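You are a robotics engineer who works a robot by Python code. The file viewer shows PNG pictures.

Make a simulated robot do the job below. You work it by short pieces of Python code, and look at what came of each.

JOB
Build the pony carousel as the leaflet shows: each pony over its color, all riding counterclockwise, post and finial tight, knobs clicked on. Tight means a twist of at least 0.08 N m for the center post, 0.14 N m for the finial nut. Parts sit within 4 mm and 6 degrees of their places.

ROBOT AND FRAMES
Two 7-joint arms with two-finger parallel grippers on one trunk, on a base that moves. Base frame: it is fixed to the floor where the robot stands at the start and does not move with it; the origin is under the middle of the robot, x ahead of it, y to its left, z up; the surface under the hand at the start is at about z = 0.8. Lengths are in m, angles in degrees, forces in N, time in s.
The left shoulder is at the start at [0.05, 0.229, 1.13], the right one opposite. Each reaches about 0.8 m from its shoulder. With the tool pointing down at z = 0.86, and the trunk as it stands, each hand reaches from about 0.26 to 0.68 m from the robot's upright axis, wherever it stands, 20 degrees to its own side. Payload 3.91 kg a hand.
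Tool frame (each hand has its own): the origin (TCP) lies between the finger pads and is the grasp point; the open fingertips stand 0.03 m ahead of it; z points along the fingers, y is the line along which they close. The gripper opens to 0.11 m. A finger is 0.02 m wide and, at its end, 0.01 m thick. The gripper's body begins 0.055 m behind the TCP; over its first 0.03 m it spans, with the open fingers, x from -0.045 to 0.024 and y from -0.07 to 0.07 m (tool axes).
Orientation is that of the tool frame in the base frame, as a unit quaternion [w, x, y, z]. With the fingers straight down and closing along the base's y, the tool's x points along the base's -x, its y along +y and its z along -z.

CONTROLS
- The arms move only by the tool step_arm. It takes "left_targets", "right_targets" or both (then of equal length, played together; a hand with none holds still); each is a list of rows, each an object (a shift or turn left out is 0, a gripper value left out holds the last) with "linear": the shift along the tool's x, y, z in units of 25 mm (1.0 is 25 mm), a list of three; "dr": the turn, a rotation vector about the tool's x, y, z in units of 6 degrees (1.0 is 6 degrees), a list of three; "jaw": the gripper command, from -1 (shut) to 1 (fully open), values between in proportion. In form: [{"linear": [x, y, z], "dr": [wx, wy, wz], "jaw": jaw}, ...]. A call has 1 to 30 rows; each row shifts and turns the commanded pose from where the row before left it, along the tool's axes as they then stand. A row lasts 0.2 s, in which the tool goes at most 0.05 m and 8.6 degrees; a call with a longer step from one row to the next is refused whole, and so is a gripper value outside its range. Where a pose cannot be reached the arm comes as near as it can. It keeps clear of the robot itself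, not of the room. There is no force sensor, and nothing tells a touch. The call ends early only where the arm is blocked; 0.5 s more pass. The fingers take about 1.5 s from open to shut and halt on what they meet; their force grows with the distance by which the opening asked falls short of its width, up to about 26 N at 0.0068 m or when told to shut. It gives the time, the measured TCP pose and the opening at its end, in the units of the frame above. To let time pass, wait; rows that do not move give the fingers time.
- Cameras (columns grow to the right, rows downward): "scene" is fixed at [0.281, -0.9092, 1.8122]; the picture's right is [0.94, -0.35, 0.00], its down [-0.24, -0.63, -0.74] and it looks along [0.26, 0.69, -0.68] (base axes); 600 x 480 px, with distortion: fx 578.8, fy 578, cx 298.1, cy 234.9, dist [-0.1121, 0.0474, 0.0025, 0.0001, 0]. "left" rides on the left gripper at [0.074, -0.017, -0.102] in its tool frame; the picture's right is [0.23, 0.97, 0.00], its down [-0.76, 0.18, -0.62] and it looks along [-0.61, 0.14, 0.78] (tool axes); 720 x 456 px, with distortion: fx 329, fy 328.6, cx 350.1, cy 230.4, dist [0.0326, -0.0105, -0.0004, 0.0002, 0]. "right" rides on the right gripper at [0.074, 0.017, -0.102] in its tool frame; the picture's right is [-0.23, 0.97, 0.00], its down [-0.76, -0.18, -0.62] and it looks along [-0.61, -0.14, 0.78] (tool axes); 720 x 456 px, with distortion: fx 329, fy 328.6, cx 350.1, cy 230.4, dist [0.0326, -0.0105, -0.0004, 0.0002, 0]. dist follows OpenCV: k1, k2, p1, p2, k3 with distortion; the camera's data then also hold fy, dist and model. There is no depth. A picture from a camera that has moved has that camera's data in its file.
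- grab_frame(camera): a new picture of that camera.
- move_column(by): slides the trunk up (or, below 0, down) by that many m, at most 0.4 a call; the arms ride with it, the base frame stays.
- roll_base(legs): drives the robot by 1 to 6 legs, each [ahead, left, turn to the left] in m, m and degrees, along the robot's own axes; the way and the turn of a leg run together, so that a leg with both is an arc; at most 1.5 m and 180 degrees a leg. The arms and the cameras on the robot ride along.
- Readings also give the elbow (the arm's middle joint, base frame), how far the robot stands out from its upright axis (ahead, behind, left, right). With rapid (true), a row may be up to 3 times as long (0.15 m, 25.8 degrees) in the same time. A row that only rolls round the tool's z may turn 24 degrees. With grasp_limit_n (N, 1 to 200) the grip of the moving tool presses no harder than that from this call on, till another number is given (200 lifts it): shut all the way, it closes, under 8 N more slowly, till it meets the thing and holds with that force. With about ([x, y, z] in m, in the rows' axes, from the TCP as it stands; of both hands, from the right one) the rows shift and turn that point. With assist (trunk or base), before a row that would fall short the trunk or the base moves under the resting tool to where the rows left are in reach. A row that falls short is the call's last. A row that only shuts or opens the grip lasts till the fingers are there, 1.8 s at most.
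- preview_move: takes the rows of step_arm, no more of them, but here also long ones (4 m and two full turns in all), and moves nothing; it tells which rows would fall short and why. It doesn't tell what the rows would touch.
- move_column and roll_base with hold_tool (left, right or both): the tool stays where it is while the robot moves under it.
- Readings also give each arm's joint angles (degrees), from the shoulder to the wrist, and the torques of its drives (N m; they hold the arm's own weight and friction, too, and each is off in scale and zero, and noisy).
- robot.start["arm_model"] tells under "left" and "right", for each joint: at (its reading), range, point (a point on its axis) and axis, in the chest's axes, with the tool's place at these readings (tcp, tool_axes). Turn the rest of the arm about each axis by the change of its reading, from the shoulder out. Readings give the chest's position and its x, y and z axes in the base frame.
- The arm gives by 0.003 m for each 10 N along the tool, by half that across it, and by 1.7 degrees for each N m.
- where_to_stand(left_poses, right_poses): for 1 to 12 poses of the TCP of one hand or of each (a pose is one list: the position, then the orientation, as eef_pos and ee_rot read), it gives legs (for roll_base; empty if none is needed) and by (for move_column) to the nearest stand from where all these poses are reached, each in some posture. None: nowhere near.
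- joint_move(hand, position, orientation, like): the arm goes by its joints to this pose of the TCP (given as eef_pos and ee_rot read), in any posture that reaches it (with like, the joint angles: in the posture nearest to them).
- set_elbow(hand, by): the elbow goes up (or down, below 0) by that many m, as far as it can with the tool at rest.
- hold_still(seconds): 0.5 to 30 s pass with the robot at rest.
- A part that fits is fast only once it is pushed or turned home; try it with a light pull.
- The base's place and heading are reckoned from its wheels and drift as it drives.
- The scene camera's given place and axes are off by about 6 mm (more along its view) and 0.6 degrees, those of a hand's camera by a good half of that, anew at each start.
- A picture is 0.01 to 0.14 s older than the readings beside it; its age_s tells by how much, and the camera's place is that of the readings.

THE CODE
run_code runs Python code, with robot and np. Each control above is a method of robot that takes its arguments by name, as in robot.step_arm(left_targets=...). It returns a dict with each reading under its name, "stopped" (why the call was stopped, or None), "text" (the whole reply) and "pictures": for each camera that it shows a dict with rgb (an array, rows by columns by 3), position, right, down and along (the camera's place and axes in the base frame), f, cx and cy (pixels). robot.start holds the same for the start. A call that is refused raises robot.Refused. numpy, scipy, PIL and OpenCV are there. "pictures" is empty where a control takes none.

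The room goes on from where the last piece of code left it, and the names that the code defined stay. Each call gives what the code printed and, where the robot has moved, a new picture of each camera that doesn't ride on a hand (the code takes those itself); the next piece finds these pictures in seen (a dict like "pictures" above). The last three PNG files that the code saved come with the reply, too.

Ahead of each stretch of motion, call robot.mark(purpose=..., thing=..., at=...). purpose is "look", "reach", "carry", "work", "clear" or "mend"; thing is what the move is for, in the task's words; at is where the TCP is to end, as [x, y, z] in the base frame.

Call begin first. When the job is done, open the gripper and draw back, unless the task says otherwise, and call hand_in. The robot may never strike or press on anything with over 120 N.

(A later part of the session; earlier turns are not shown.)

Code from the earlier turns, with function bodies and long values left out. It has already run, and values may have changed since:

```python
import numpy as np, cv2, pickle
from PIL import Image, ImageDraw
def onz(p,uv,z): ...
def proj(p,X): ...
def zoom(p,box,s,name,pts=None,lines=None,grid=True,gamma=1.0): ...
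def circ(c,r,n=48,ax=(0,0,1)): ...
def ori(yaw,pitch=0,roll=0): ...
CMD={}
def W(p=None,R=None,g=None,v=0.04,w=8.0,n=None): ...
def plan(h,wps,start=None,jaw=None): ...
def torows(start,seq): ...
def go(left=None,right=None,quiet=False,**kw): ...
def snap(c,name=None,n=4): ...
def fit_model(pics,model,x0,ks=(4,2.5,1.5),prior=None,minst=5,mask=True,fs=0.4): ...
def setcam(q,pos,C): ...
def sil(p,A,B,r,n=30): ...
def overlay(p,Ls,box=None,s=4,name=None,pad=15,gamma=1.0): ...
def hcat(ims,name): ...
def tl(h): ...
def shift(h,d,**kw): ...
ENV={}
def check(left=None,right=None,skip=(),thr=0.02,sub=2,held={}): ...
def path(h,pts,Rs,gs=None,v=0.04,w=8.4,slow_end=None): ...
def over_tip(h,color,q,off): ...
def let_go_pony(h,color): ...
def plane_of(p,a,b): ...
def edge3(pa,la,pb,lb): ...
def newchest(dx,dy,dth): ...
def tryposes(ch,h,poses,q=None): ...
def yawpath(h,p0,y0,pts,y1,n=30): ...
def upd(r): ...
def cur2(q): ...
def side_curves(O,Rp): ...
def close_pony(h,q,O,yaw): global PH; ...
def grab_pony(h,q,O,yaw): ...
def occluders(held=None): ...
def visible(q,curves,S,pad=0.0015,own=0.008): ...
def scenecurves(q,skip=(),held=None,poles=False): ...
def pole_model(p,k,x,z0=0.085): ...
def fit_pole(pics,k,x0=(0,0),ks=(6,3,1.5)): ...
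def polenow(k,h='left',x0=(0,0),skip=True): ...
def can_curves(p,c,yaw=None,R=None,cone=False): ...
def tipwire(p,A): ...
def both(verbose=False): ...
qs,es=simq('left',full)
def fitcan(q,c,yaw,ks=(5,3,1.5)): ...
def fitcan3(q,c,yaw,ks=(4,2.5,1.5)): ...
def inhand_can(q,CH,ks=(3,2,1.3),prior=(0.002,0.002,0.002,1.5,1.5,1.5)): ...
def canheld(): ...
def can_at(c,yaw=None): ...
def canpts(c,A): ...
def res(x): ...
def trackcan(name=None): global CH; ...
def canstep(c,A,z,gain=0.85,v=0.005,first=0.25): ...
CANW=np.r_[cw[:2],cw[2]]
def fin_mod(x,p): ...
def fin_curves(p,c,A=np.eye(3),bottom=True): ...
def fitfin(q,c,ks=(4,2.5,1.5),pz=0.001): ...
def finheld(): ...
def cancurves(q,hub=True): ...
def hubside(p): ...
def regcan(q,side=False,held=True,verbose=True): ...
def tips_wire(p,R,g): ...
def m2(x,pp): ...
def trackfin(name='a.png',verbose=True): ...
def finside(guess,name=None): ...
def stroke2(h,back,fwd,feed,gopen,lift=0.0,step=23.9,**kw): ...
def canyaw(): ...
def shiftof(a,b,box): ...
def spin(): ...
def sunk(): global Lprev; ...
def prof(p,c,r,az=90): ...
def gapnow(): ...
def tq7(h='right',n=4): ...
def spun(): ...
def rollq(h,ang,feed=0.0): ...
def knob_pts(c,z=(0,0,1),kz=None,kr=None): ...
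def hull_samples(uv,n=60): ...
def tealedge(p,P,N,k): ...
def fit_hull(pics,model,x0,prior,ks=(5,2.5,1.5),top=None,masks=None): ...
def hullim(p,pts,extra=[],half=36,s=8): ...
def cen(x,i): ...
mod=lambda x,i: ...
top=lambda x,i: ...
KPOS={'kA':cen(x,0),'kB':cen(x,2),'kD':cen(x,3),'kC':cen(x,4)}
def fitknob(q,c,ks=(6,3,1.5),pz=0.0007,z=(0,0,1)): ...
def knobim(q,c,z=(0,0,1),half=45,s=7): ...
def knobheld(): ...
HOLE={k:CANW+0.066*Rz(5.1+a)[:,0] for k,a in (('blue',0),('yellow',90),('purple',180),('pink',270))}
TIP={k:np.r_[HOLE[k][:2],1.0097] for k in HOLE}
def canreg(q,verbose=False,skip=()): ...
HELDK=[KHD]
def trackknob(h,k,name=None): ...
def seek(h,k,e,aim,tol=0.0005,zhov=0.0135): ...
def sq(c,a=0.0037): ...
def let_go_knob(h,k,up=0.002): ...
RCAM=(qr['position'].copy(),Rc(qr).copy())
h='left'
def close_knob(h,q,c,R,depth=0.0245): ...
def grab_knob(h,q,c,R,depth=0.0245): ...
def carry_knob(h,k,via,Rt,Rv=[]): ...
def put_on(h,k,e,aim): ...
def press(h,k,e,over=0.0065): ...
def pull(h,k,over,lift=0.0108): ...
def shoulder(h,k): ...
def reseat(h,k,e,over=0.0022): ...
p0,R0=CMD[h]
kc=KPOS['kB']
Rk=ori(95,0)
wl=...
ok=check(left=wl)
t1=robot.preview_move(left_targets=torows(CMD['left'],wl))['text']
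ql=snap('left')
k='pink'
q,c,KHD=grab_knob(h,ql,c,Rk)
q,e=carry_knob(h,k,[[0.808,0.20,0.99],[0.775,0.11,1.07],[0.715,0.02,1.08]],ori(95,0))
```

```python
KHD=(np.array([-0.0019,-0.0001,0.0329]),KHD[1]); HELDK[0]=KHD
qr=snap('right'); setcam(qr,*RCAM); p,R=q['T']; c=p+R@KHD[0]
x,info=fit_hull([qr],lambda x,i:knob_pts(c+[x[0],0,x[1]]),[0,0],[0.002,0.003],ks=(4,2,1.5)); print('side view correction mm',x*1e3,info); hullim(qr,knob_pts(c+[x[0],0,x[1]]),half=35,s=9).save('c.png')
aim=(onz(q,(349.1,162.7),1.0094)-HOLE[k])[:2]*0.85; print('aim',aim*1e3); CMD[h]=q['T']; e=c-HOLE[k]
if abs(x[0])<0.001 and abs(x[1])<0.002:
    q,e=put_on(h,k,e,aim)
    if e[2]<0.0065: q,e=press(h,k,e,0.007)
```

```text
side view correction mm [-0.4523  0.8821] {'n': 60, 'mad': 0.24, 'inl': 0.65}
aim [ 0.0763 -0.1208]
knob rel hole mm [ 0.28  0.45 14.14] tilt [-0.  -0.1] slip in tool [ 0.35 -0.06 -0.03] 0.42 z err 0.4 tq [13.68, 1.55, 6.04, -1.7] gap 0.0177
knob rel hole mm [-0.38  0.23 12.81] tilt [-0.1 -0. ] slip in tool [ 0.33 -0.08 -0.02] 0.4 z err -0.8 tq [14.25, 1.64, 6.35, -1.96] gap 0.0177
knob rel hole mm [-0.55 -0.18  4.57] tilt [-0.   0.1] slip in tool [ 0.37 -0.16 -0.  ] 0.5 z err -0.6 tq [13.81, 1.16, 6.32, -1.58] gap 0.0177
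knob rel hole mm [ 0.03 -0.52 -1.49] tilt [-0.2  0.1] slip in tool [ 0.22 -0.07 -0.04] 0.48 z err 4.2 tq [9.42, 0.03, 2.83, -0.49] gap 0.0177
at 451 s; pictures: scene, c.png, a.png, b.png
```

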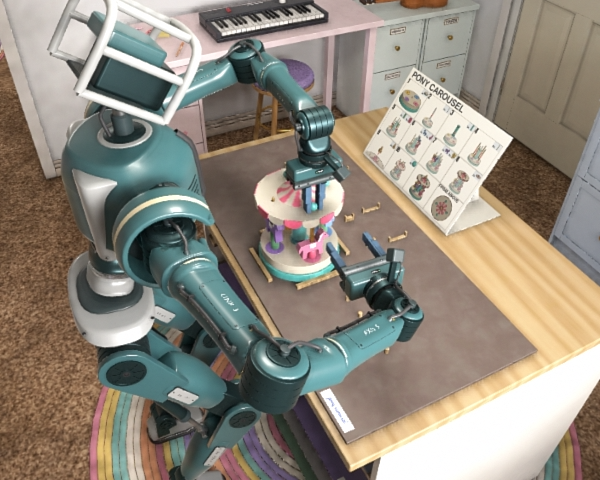

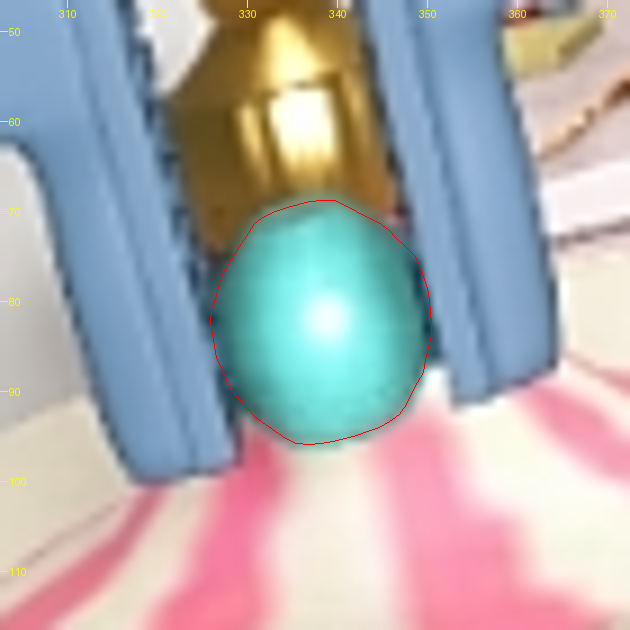

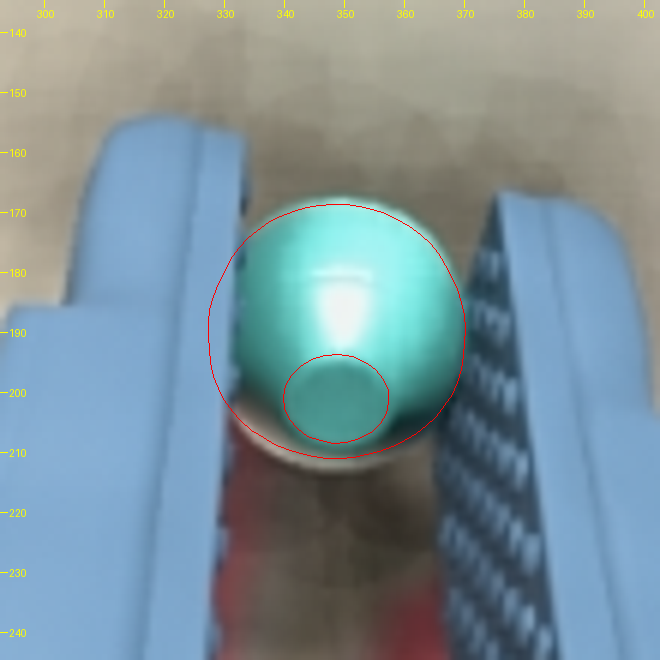

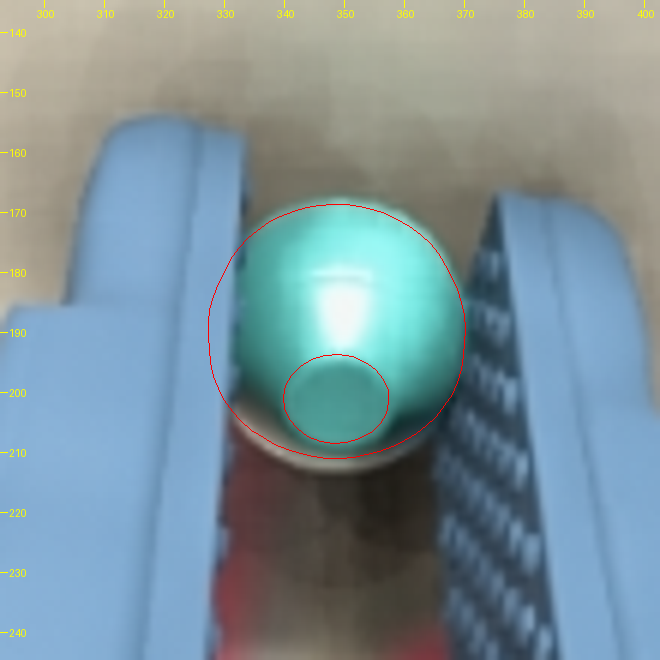

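```python
zs=e[2]; qr0=snap('right')
q,e=pull(h,k,0.005,0.0132); print('lift',e[2]-zs); shoulder(h,k)
qr=snap('right'); hcat([zoom(qr0,(320,85,380,145),9,None),zoom(qr,(320,85,380,145),9,None)],'b.png')
```

```text
knob rel hole mm [-0.16  0.09 10.65] tilt [ 0.1 -0.1] slip in tool [-0.07 -0.14  0.  ] 0.52 z err -2.9 tq [15.48, 1.57, 7.52, -2.79] gap 0.0176
lift 0.012136187758569172
at 452 s; pictures: scene, a.png, b.png
```

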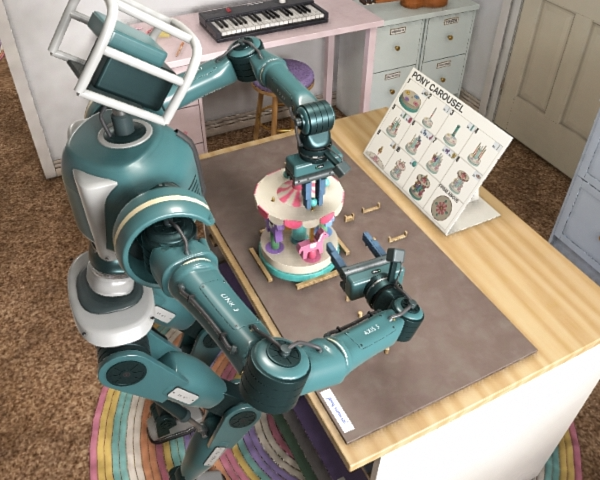

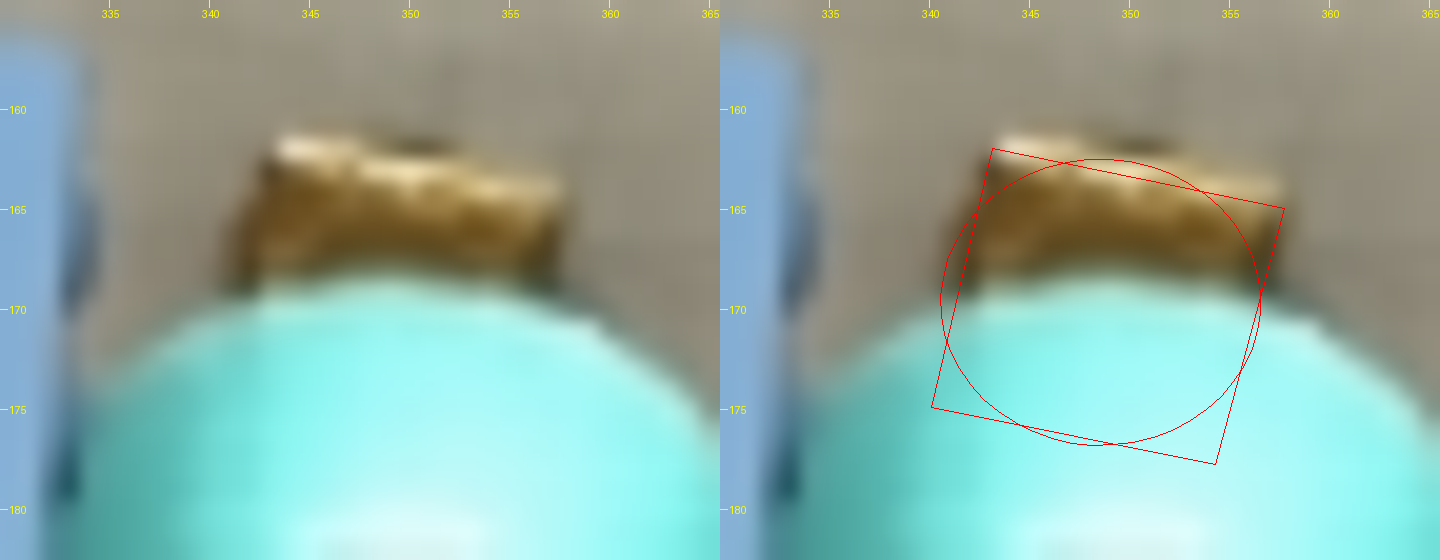

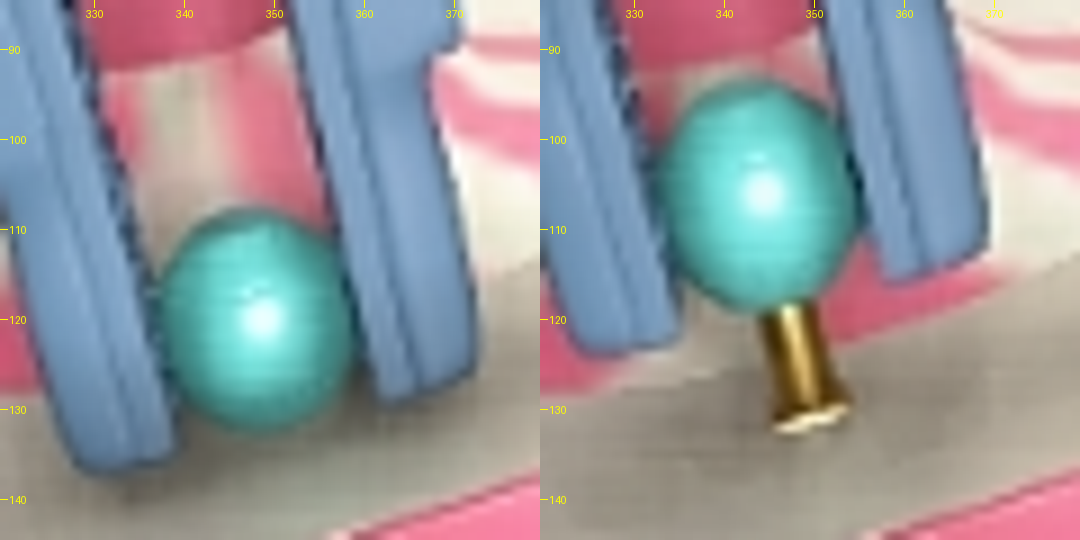

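```python
e[2]+=0.0012; q,e=reseat(h,k,e,0.0012)
assert e[2]<0.001
let_go_knob(h,k,0.0015); qr=snap('right'); setcam(qr,*RCAM); c,info=fitknob(qr,HOLE[k]+[0,0,0.0008],ks=(3,1.5),pz=0.002); print('released knob rel hole',(c-HOLE[k])*1e3); zoom(qr,(290,80,430,270),5,'a.png')
p0,R0=CMD[h]; kc=KPOS['kD']
for Rk,Rv in ((ori(26,10),[]),(ori(26,10,180),[])):
    pg=kc+[0,0,0.0085]-Rk[:,2]*0.0255
    wl=path(h,[p0+[0.002,-0.001,0.032],[0.715,0.035,1.085],[0.76,0.16,1.075],[0.83,0.46,0.99],pg+[-0.006,-0.003,0.075],pg+[-0.003,-0.001,0.045]],[(2,R0),(0.9,Rk)],[(2,0.04)],v=0.04)
    full=wl+plan(h,[W(pg)],start=wl[-1][:2],jaw=wl[-1][2]); print(check(left=wl)); check(left=full); print(robot.preview_move(left_targets=torows(CMD['left'],full))['text'])
```

```text
knob rel hole mm [ 0.88 -0.53 -0.49] tilt [ 0.1 -0. ] slip in tool [-0.07 -0.16  0.  ] 0.49 z err 0.5 tq [13.76, 1.66, 6.4, -2.37] gap 0.0176
knob [0.6609 0.0093 0.9992] in tool [-32.39  -6.93 182.98] {'n': 84, 'mad': 0.27, 'inl': 0.86}
released knob rel hole [0.2789 2.1344 0.1105]
left rows 18 ik err 0.0001 q end [  86.   47.  -97.   47.  -89.   71. -155.] min margin [61. 25. 50. 45. 72. 18. 17.]
  close: {'l:knob_pink': (0.0046, 0, 'f+t'), 'l:pole_pink': (0.0122, 0, 'f+t')}
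True
left rows 20 ik err 0.0001 q end [  80.   44.  -97.   41.  -88.   67. -157.] min margin [61. 25. 50. 39. 72. 18. 15.]
  close: {'l:mat': (0.0033, 19, 'f+t'), 'l:knob_pink': (0.0046, 0, 'f+t'), 'l:kD': (0.0083, 19, 'f-t'), 'l:pole_pink': (0.0122, 0, 'f+t')}
every row is in reach
left rows 18 ik err 0.0001 q end [  89.   46. -105.   47.  -84.   69.   25.] min margin [ 61.  25.  42.  45.  77.  21. 141.]
  close: {'l:knob_pink': (0.0046, 0, 'f+t'), 'l:pole_pink': (0.0122, 0, 'f+t')}
True
left rows 20 ik err 0.0001 q end [  83.   43. -105.   41.  -82.   64.   22.] min margin [ 61.  25.  42.  39.  77.  21. 141.]
  close: {'l:mat': (0.0033, 19, 'f+t'), 'l:knob_pink': (0.0046, 0, 'f+t'), 'l:kD': (0.0083, 19, 'f+t'), 'l:pole_pink': (0.0122, 0, 'f+t')}
every row is in reach
at 454 s; pictures: scene, a.png
```

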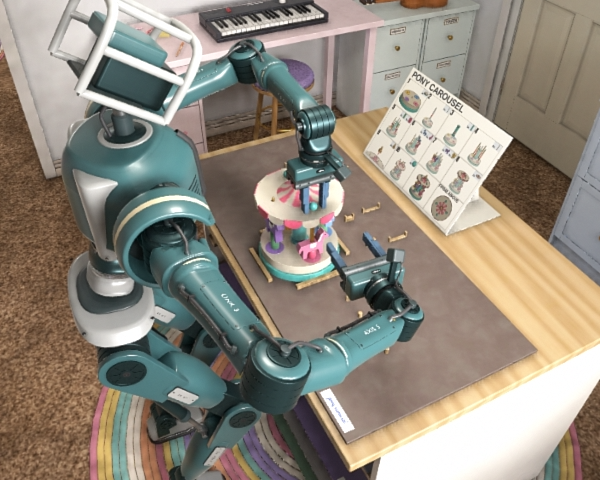

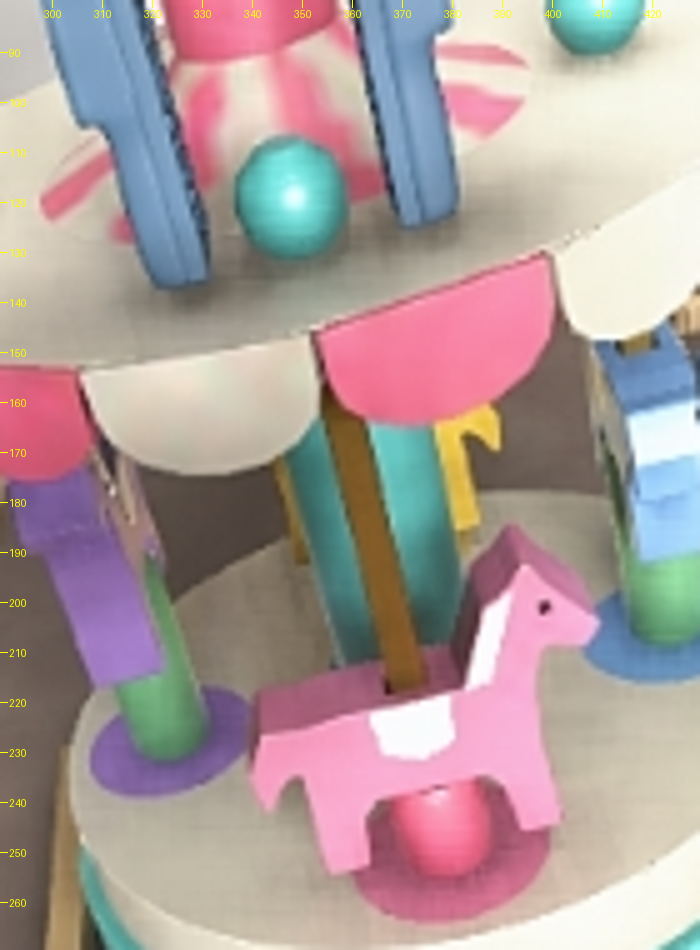

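```python
Rk=ori(26,8,180); pg=kc+[0,0,0.0085]-Rk[:,2]*0.025
wl=path(h,[p0+[0.002,-0.001,0.032],[0.715,0.035,1.085],[0.76,0.16,1.075],[0.83,0.46,0.99],pg+[-0.006,-0.003,0.075],pg+[-0.003,-0.001,0.045]],[(2,R0),(0.9,Rk)],[(2,0.04)],v=0.04)
full=wl+plan(h,[W(pg)],start=wl[-1][:2],jaw=wl[-1][2]); assert check(left=wl); check(left=full); assert 'every' in robot.preview_move(left_targets=torows(CMD['left'],full))['text']
robot.mark(purpose='reach',thing='knob',at=pg.tolist())
go(left=wl); ql=snap('left'); c,info=fitknob(ql,kc); knobim(ql,c).save('a.png'); Image.fromarray(ql['rgb']).save('b.png')
```

```text
left rows 18 ik err 0.0001 q end [  88.   44. -105.   42.  -82.   71.   22.] min margin [ 61.  25.  42.  40.  79.  20. 143.]
  close: {'l:knob_pink': (0.0046, 0, 'f+t'), 'l:pole_pink': (0.0122, 0, 'f+t')}
left rows 20 ik err 0.0001 q end [  83.   41. -104.   36.  -80.   67.   19.] min margin [ 61.  25.  42.  34.  79.  20. 143.]
  close: {'l:mat': (0.0032, 19, 'f+t'), 'l:knob_pink': (0.0046, 0, 'f+t'), 'l:kD': (0.0083, 19, 'f+t'), 'l:pole_pink': (0.0122, 0, 'f+t')}
t 458.2 stopped None chest [0.2716, 0.0673, 1.1432]
  left [0.8598 0.5665 0.8876] z [ 0.128  0.065 -0.99 ] gap 0.0397  err mm [-1.   5.2  1.3] deg [ 0.18 -0.21  0.32] 
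     q [87.4, 45.1, -102.3, 42.7, -83.9, 71.4, 22.4] tq [16.83, 0.3, 3.82, -1.16, -0.17, -0.2, 0.01]
knob [0.8663 0.5644 0.8081] in tool [-6.67  3.6  79.59] {'n': 84, 'mad': 0.19, 'inl': 0.92}
at 458 s; pictures: scene, a.png, b.png
```

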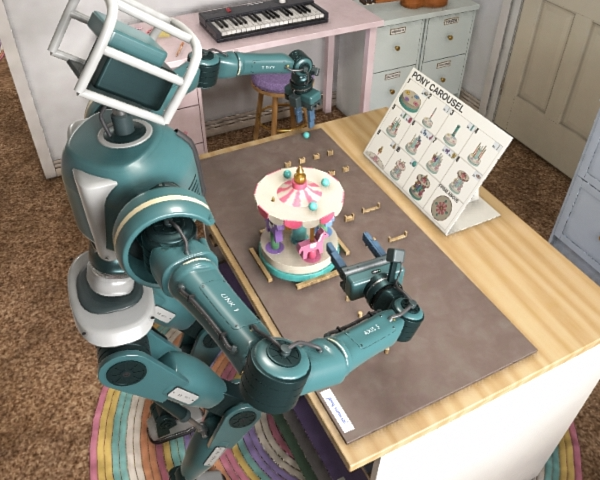

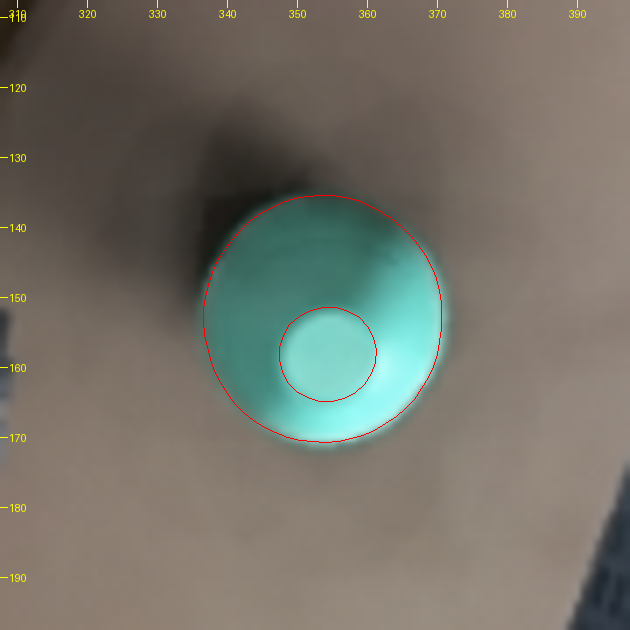

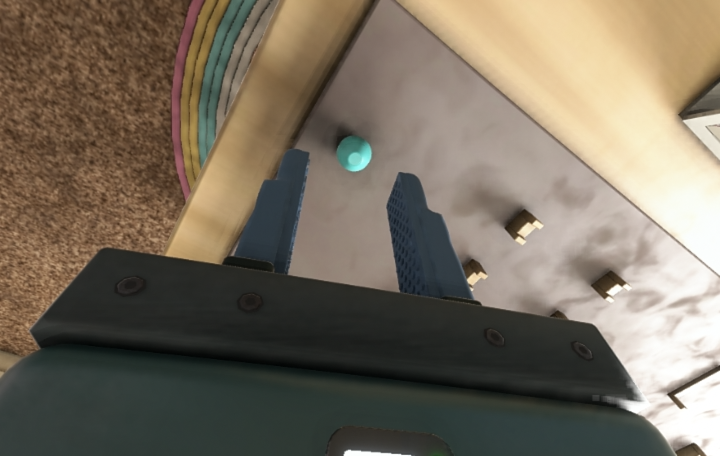

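```python
k='purple'
q,c,KHD=grab_knob(h,ql,c,Rk,depth=0.0255); print(KHD); HELDK[0]=KHD; ENV.pop('kD',None)
q,e=carry_knob(h,k,[[0.82,0.50,0.96],[0.66,0.28,1.07],[0.595,0.14,1.085]],ori(5,8,180))
```

```text
knob [0.8664 0.5634 0.8076] in tool [-0.12  0.01 36.69] {'n': 81, 'mad': 0.31, 'inl': 0.8}
gap 0.0173
knob [0.8662 0.5641 0.8077] in tool [-0.47  0.25 34.66] {'n': 46, 'mad': 0.19, 'inl': 0.67}
(array([-0.0005,  0.0003,  0.0347]), array([ 0.1326, -0.0013, -0.9912]))
left rows 21 ik err 0.0001 q end [117.  14. -92. 117. -72.  85. 105.] min margin [52. 37. 44. 19. 76. 22. 67.]
  close: {'l:pole_purple': (0.0157, 20, 'held')}
left rows 22 ik err 0.0001 q end [114.  14. -95. 118. -76.  82. 106.] min margin [52. 37. 44. 19. 76. 22. 66.]
  close: {'l:pole_purple': (0.0017, 21, 'f+t'), 'l:canopy': (0.004, 21, 'f+t')}
t 465.4 stopped None chest [0.2718, 0.0678, 1.1431]
  left [0.5857 0.0669 1.0623] z [ 0.135  0.012 -0.991] gap 0.0173  err mm [0.8 0.  0.2] deg [-0.06 -0.19  0.17] 
     q [118.4, 14.3, -93.5, 116.7, -71.2, 83.2, 104.2] tq [11.21, 1.29, 5.19, -2.41, -0.19, 0.01, 0.03]
reg left [0.32 0.58 1.02] [-0.   -0.01  0.  ] 131 0.16 0.9
knob rel hole [ 2.21 -0.07 30.37]
nominal apex px [347.4752 166.1091]
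at 465 s; pictures: scene, a.png, b.png, c.png
```

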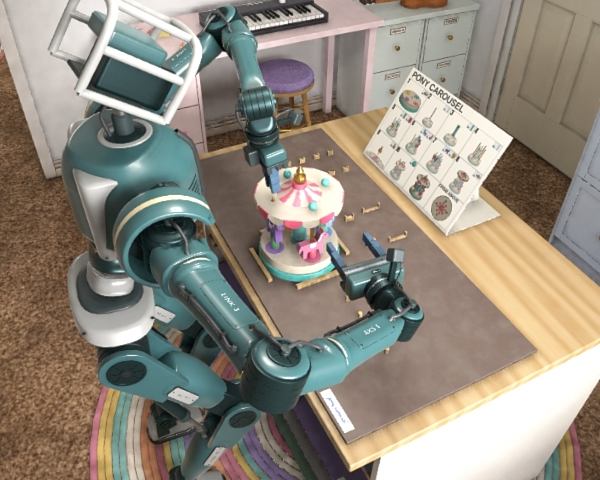

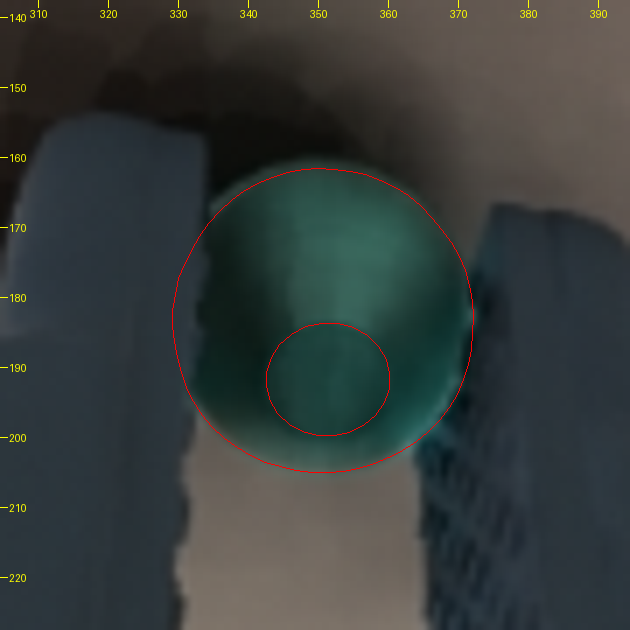

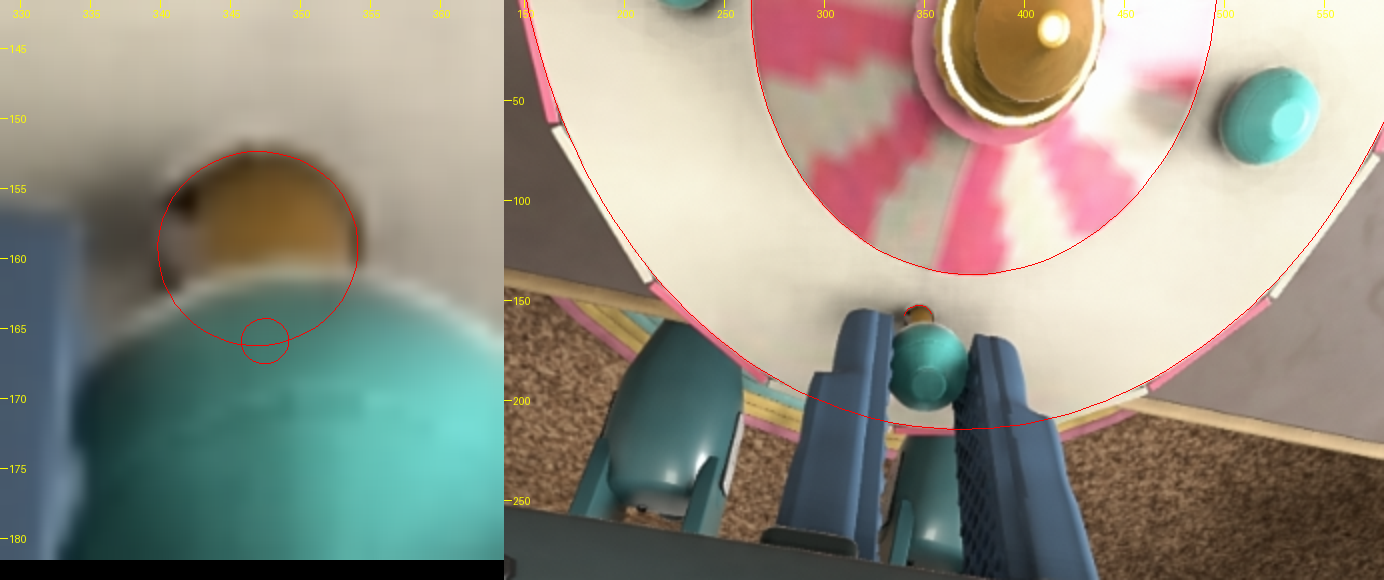

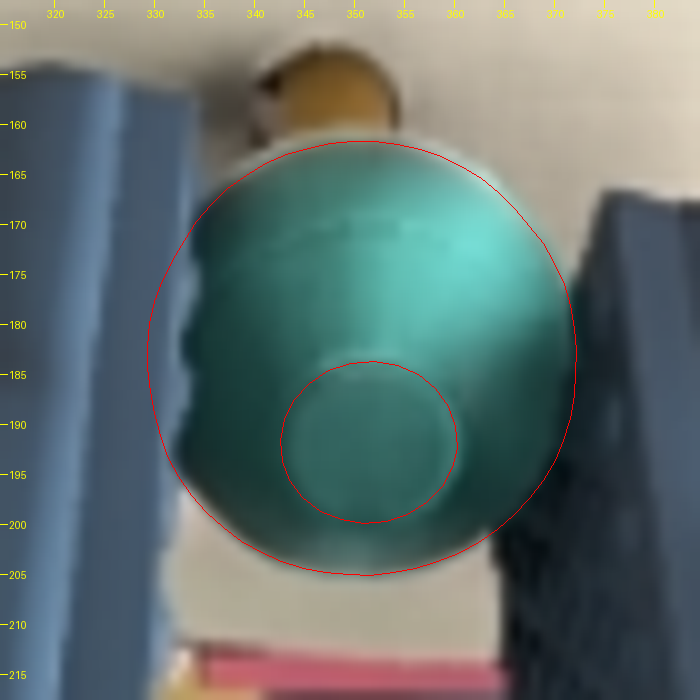

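```python
qr=snap('right'); setcam(qr,*RCAM); p,R=q['T']; c=p+R@KHD[0]; u=proj(qr,TIP[k]); print(u)
hcat([overlay(qr,tipwire(qr,TIP[k]-[0,0,0.0003])+[circ(HOLE[k],0.004)],box=(u[0]-12,u[1]-10,u[0]+14,u[1]+18),s=22),hullim(qr,knob_pts(c,R@KHD[1]),half=30,s=10)],'a.png')
def tipfit(p,k):
    def f(x,pp):
        A=TIP[k]+[x[0],x[1],-0.0003]; a=sil(pp,A-[0,0,0.009],A-[0,0,0.0058],0.003,4); b0=sil(pp,A-[0,0,0.0048],A-[0,0,0.0047],0.0028,2); b1=sil(pp,A-[0,0,0.0009],A-[0,0,0.0008],0.0013,2)
        return a+[np.linspace(b0[i][0],b1[i][0],5) for i in range(2)]
    return fit_model([p],f,[0,0],ks=(2.5,1.5),prior=[0.001,0.0002],mask=False)
x,info=tipfit(qr,k); print(x*1e3,info)
```

```text
[281.1729 111.6347]
[0.427  0.0086] {'n': 18, 'mad': 1.2671622280848074, 'inl': 0.4444444444444444}
at 465 s; pictures: a.png
```

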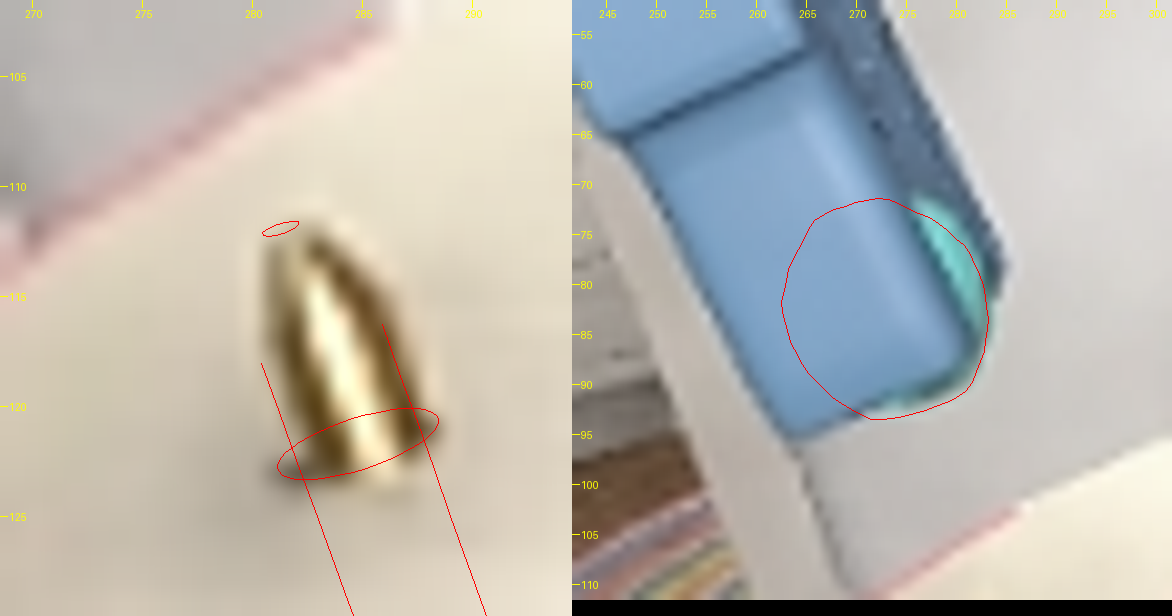

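```python
KHD=(KHD[0]+np.array([0.0006,0,-0.0011]),KHD[1]); HELDK[0]=KHD
aim=np.array([0.0006,-0.0004]); CMD[h]=q['T']; e=p+R@KHD[0]-HOLE[k]; print(e*1e3)
q,e=put_on(h,k,e,aim)
if e[2]<0.0065: q,e=press(h,k,e,0.0062)
```

```text
[ 2.6521 -0.0255 31.5411]
knob rel hole mm [ 0.49 -1.61 13.74] tilt [-0.2  0.1] slip in tool [-0.15  0.13  0.07] 0.85 z err -0.7 tq [11.16, 1.32, 5.03, -2.11] gap 0.0173
knob rel hole mm [ 0.75 -0.72 13.4 ] tilt [-0.2  0.1] slip in tool [-0.2   0.14  0.08] 0.83 z err -1.2 tq [11.24, 1.92, 5.35, -2.29] gap 0.0173
knob rel hole mm [0.1  0.87 5.52] tilt [-0.2  0.1] slip in tool [-0.23  0.14  0.06] 0.68 z err 0.4 tq [10.99, 2.3, 5.27, -2.58] gap 0.0173
knob rel hole mm [-0.02 -0.09  0.6 ] tilt [-0.6  0.2] slip in tool [-0.21  0.11  0.07] 0.78 z err 5.2 tq [6.79, -0.76, 0.38, -0.28] gap 0.0173
at 469 s; pictures: scene, a.png, b.png
```

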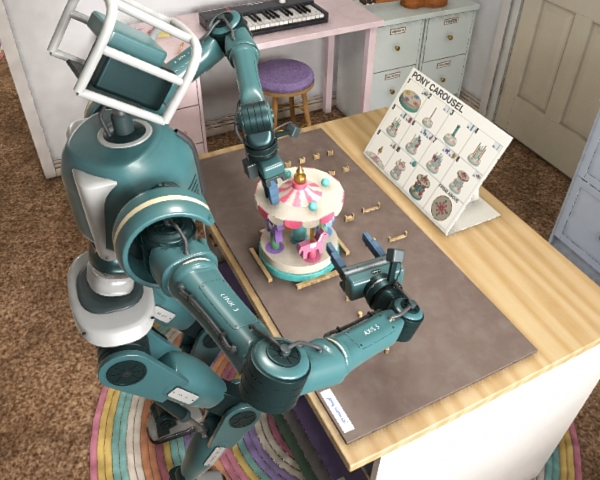

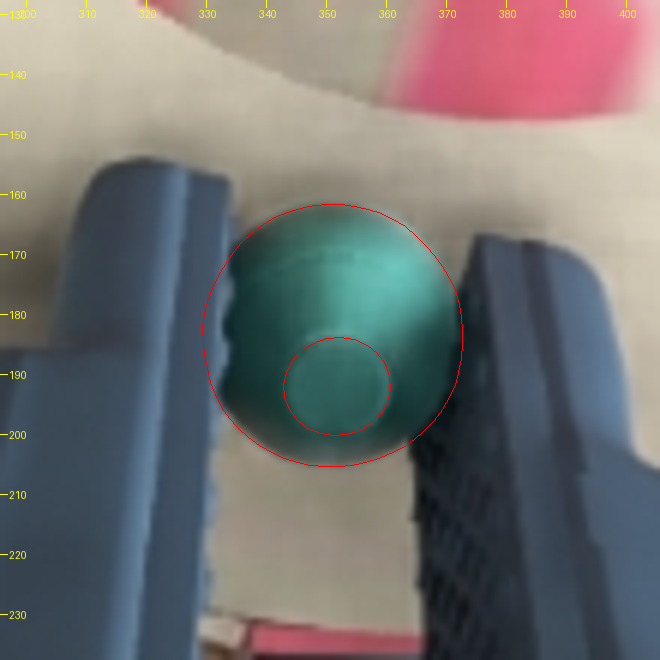

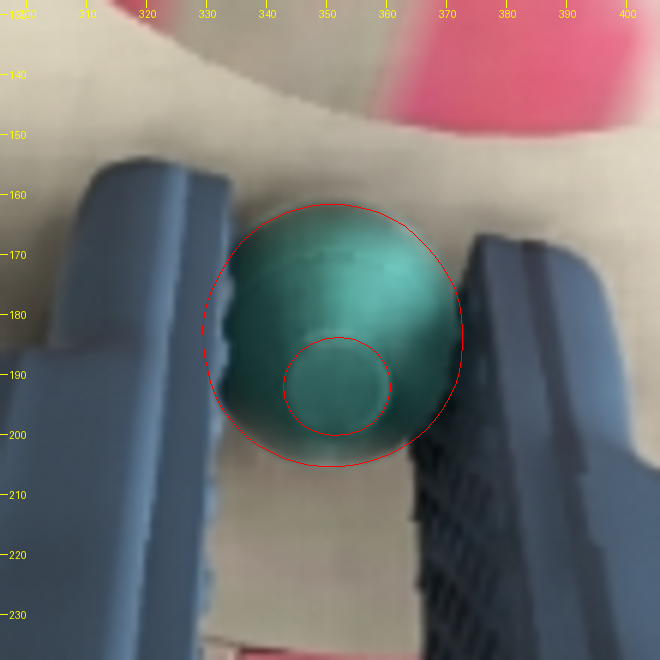

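```python
zs=e[2]; qr0=snap('right')
q,e=pull(h,k,0.0055,0.0125); print('lift',e[2]-zs); shoulder(h,k)
qr=snap('right'); hcat([zoom(qr0,(260,80,310,135),11,None),zoom(qr,(260,80,310,135),11,None)],'b.png')
```

```text
knob rel hole mm [-0.07 -0.3  10.98] tilt [-0.1  0.2] slip in tool [-0.31  0.18  0.05] 0.79 z err -1.6 tq [12.28, 2.84, 5.14, -2.46] gap 0.0174
lift 0.010385079595219282
at 470 s; pictures: scene, a.png, b.png
```

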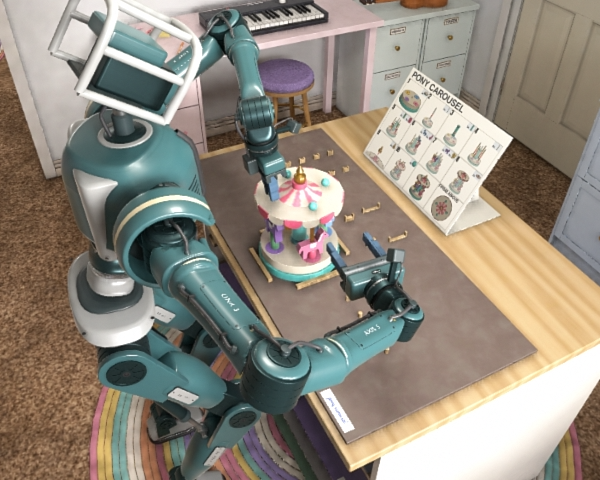

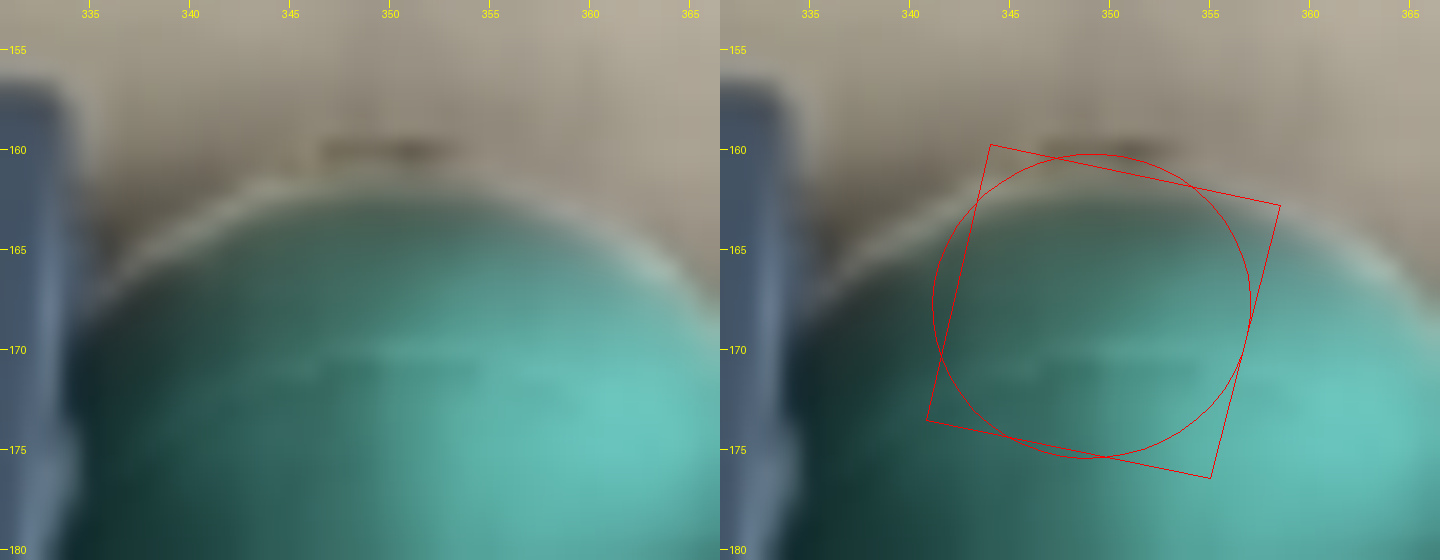

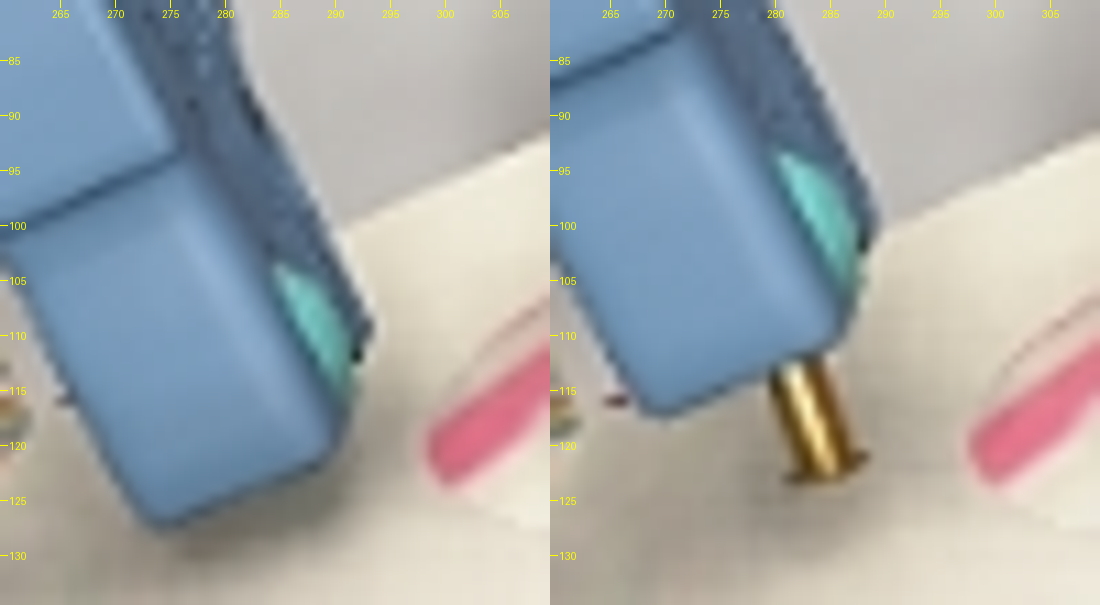

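```python
q,e=reseat(h,k,e,0.0018)
assert e[2]<0.0018
let_go_knob(h,k,0.0015)
p0,R0=CMD[h]; pend=np.array([0.625,0.32,1.03])
wl=path(h,[p0+[-0.004,0,0.033],[0.585,0.13,1.095],[0.60,0.25,1.08],pend],[(1,R0),(3,ori(135,-45)),(4,ori(-84,85,180))],[(2,0.11)],v=0.035)
ok=check(left=wl); t1=robot.preview_move(left_targets=torows(CMD['left'],wl))['text']; print(ok,t1); assert ok and 'every' in t1
robot.mark(purpose='clear',thing='carousel',at=pend.tolist())
tl('right'); go(left=wl,right=[W(g=0.11)])
ql=snap('left','Lend',n=8); qr=snap('right','Rend',n=8); qs=snap('scene','Send',n=8)
zoom(ql,(230,0,490,290),4,'a.png'); zoom(qr,(230,0,490,290),4,'b.png'); zoom(qs,(220,140,380,310),7,'c.png')
```

```text
knob rel hole mm [-0.3 -0.1  0.4] tilt [-0.4  0.1] slip in tool [-0.34  0.19  0.04] 0.71 z err 0.8 tq [11.32, 1.0, 4.31, -1.97] gap 0.0174
left rows 15 ik err 0.0183 q end [  88.   88. -106.  113.   -3.   60. -107.] min margin [48. 37. 41.  1. 77. 32. 65.]
  close: {'l:knob_purple': (0.0057, 0, 'f+t'), 'l:pole_purple': (0.0118, 0, 'f+t'), 'l:canopy': (0.0186, 0, 'f+t')}
False left hand would fall short: row 6, 7, 8, 9, 10, 11, 12, 13, 14, 15 (row 6: joint 4 at its end (1 is at the shoulder); short by 0.01 m and 3.0 degrees; another posture of the arm reaches the last pose; with assist the robot looks for a place from which the rows are in reach)
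Traceback (most recent call last):
  File "code228", line 6, in <module>
    ok=check(left=wl); t1=robot.preview_move(left_targets=torows(CMD['left'],wl))['text']; print(ok,t1); assert ok and 'every' in t1
                                                                                                                ^^^^^^^^^^^^^^^^^^^^
AssertionError
at 472 s; pictures: scene, a.png
```

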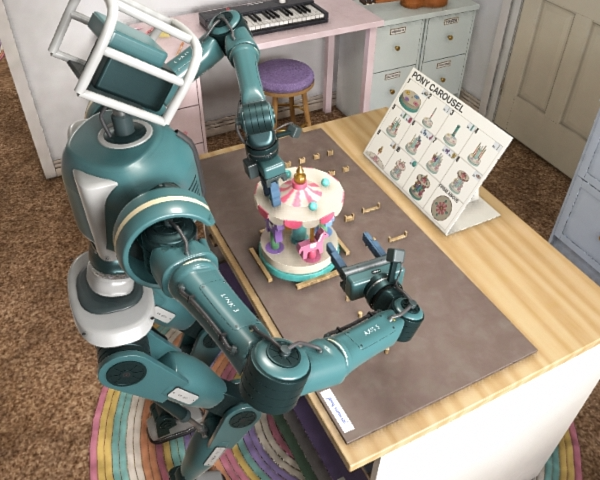

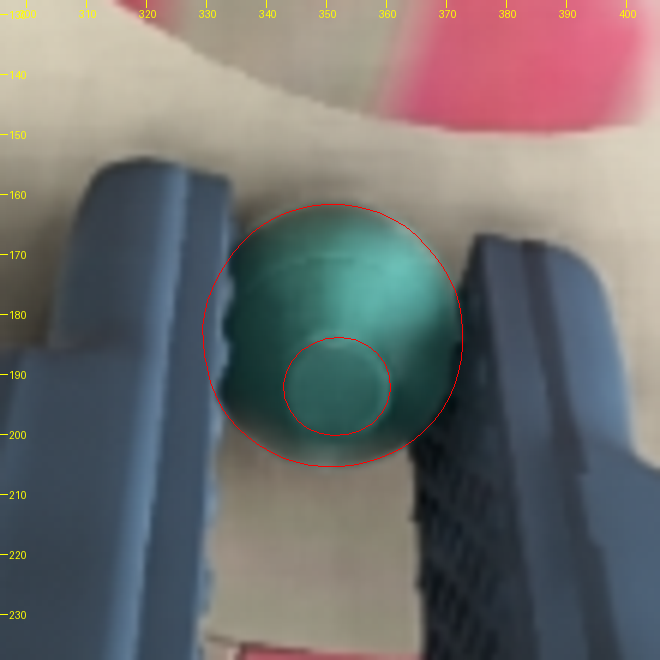

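```python
pend=np.array([0.675,0.31,1.02])
wl=path(h,[p0+[-0.004,0,0.033],[0.60,0.135,1.095],[0.66,0.235,1.08],pend],[(1,R0),(2,ori(160,-10)),(3,ori(115,-42)),(4,ori(-92,85,180))],[(2,0.11)],v=0.035)
ok=check(left=wl); t1=robot.preview_move(left_targets=torows(CMD['left'],wl))['text']; print(ok,t1); assert ok and 'every' in t1
robot.mark(purpose='clear',thing='carousel',at=pend.tolist())
go(left=wl,right=[W(g=0.11)])
ql=snap('left','Lend',n=8); qr=snap('right','Rend',n=8); qs=snap('scene','Send',n=8)
zoom(ql,(230,0,490,290),4,'a.png'); zoom(qr,(230,0,490,290),4,'b.png'); zoom(qs,(220,140,380,310),7,'c.png')
```

```text
left rows 17 ik err 0.0001 q end [  65.   74.  -79.   98.   -9.   69. -101.] min margin [50. 37. 54. 13. 84. 28. 68.]
  close: {'l:knob_purple': (0.0056, 0, 'f+t'), 'l:pole_purple': (0.0117, 0, 'f+t'), 'l:canopy': (0.0184, 0, 'f+t')}
True every row is in reach
t 476.0 stopped None chest [0.2718, 0.0659, 1.1423]
  left [0.6759 0.3119 1.0182] z [-0.03  -0.996 -0.086] gap 0.1098  err mm [ 0.9  1.9 -1.8] deg [-0.08 -0.27  0.27] 
     q [63.7, 74.3, -77.7, 97.8, -9.4, 69.1, -101.3] tq [9.39, 4.56, 6.38, 1.11, 1.03, 0.22, 0.01]
  right [ 0.6735 -0.173   1.0301] z [-0.03   1.     0.002] gap 0.1098  err mm [ 0.4  0.8 -0.3] deg [ 0.04  0.07 -0.04] 
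     q [85.8, 79.4, -105.7, 100.8, 3.1, 69.2, -110.6] tq [6.56, 0.49, 7.36, -0.5, 0.9, 0.3, -0.03]
at 476 s; pictures: scene, a.png, b.png, c.png
```

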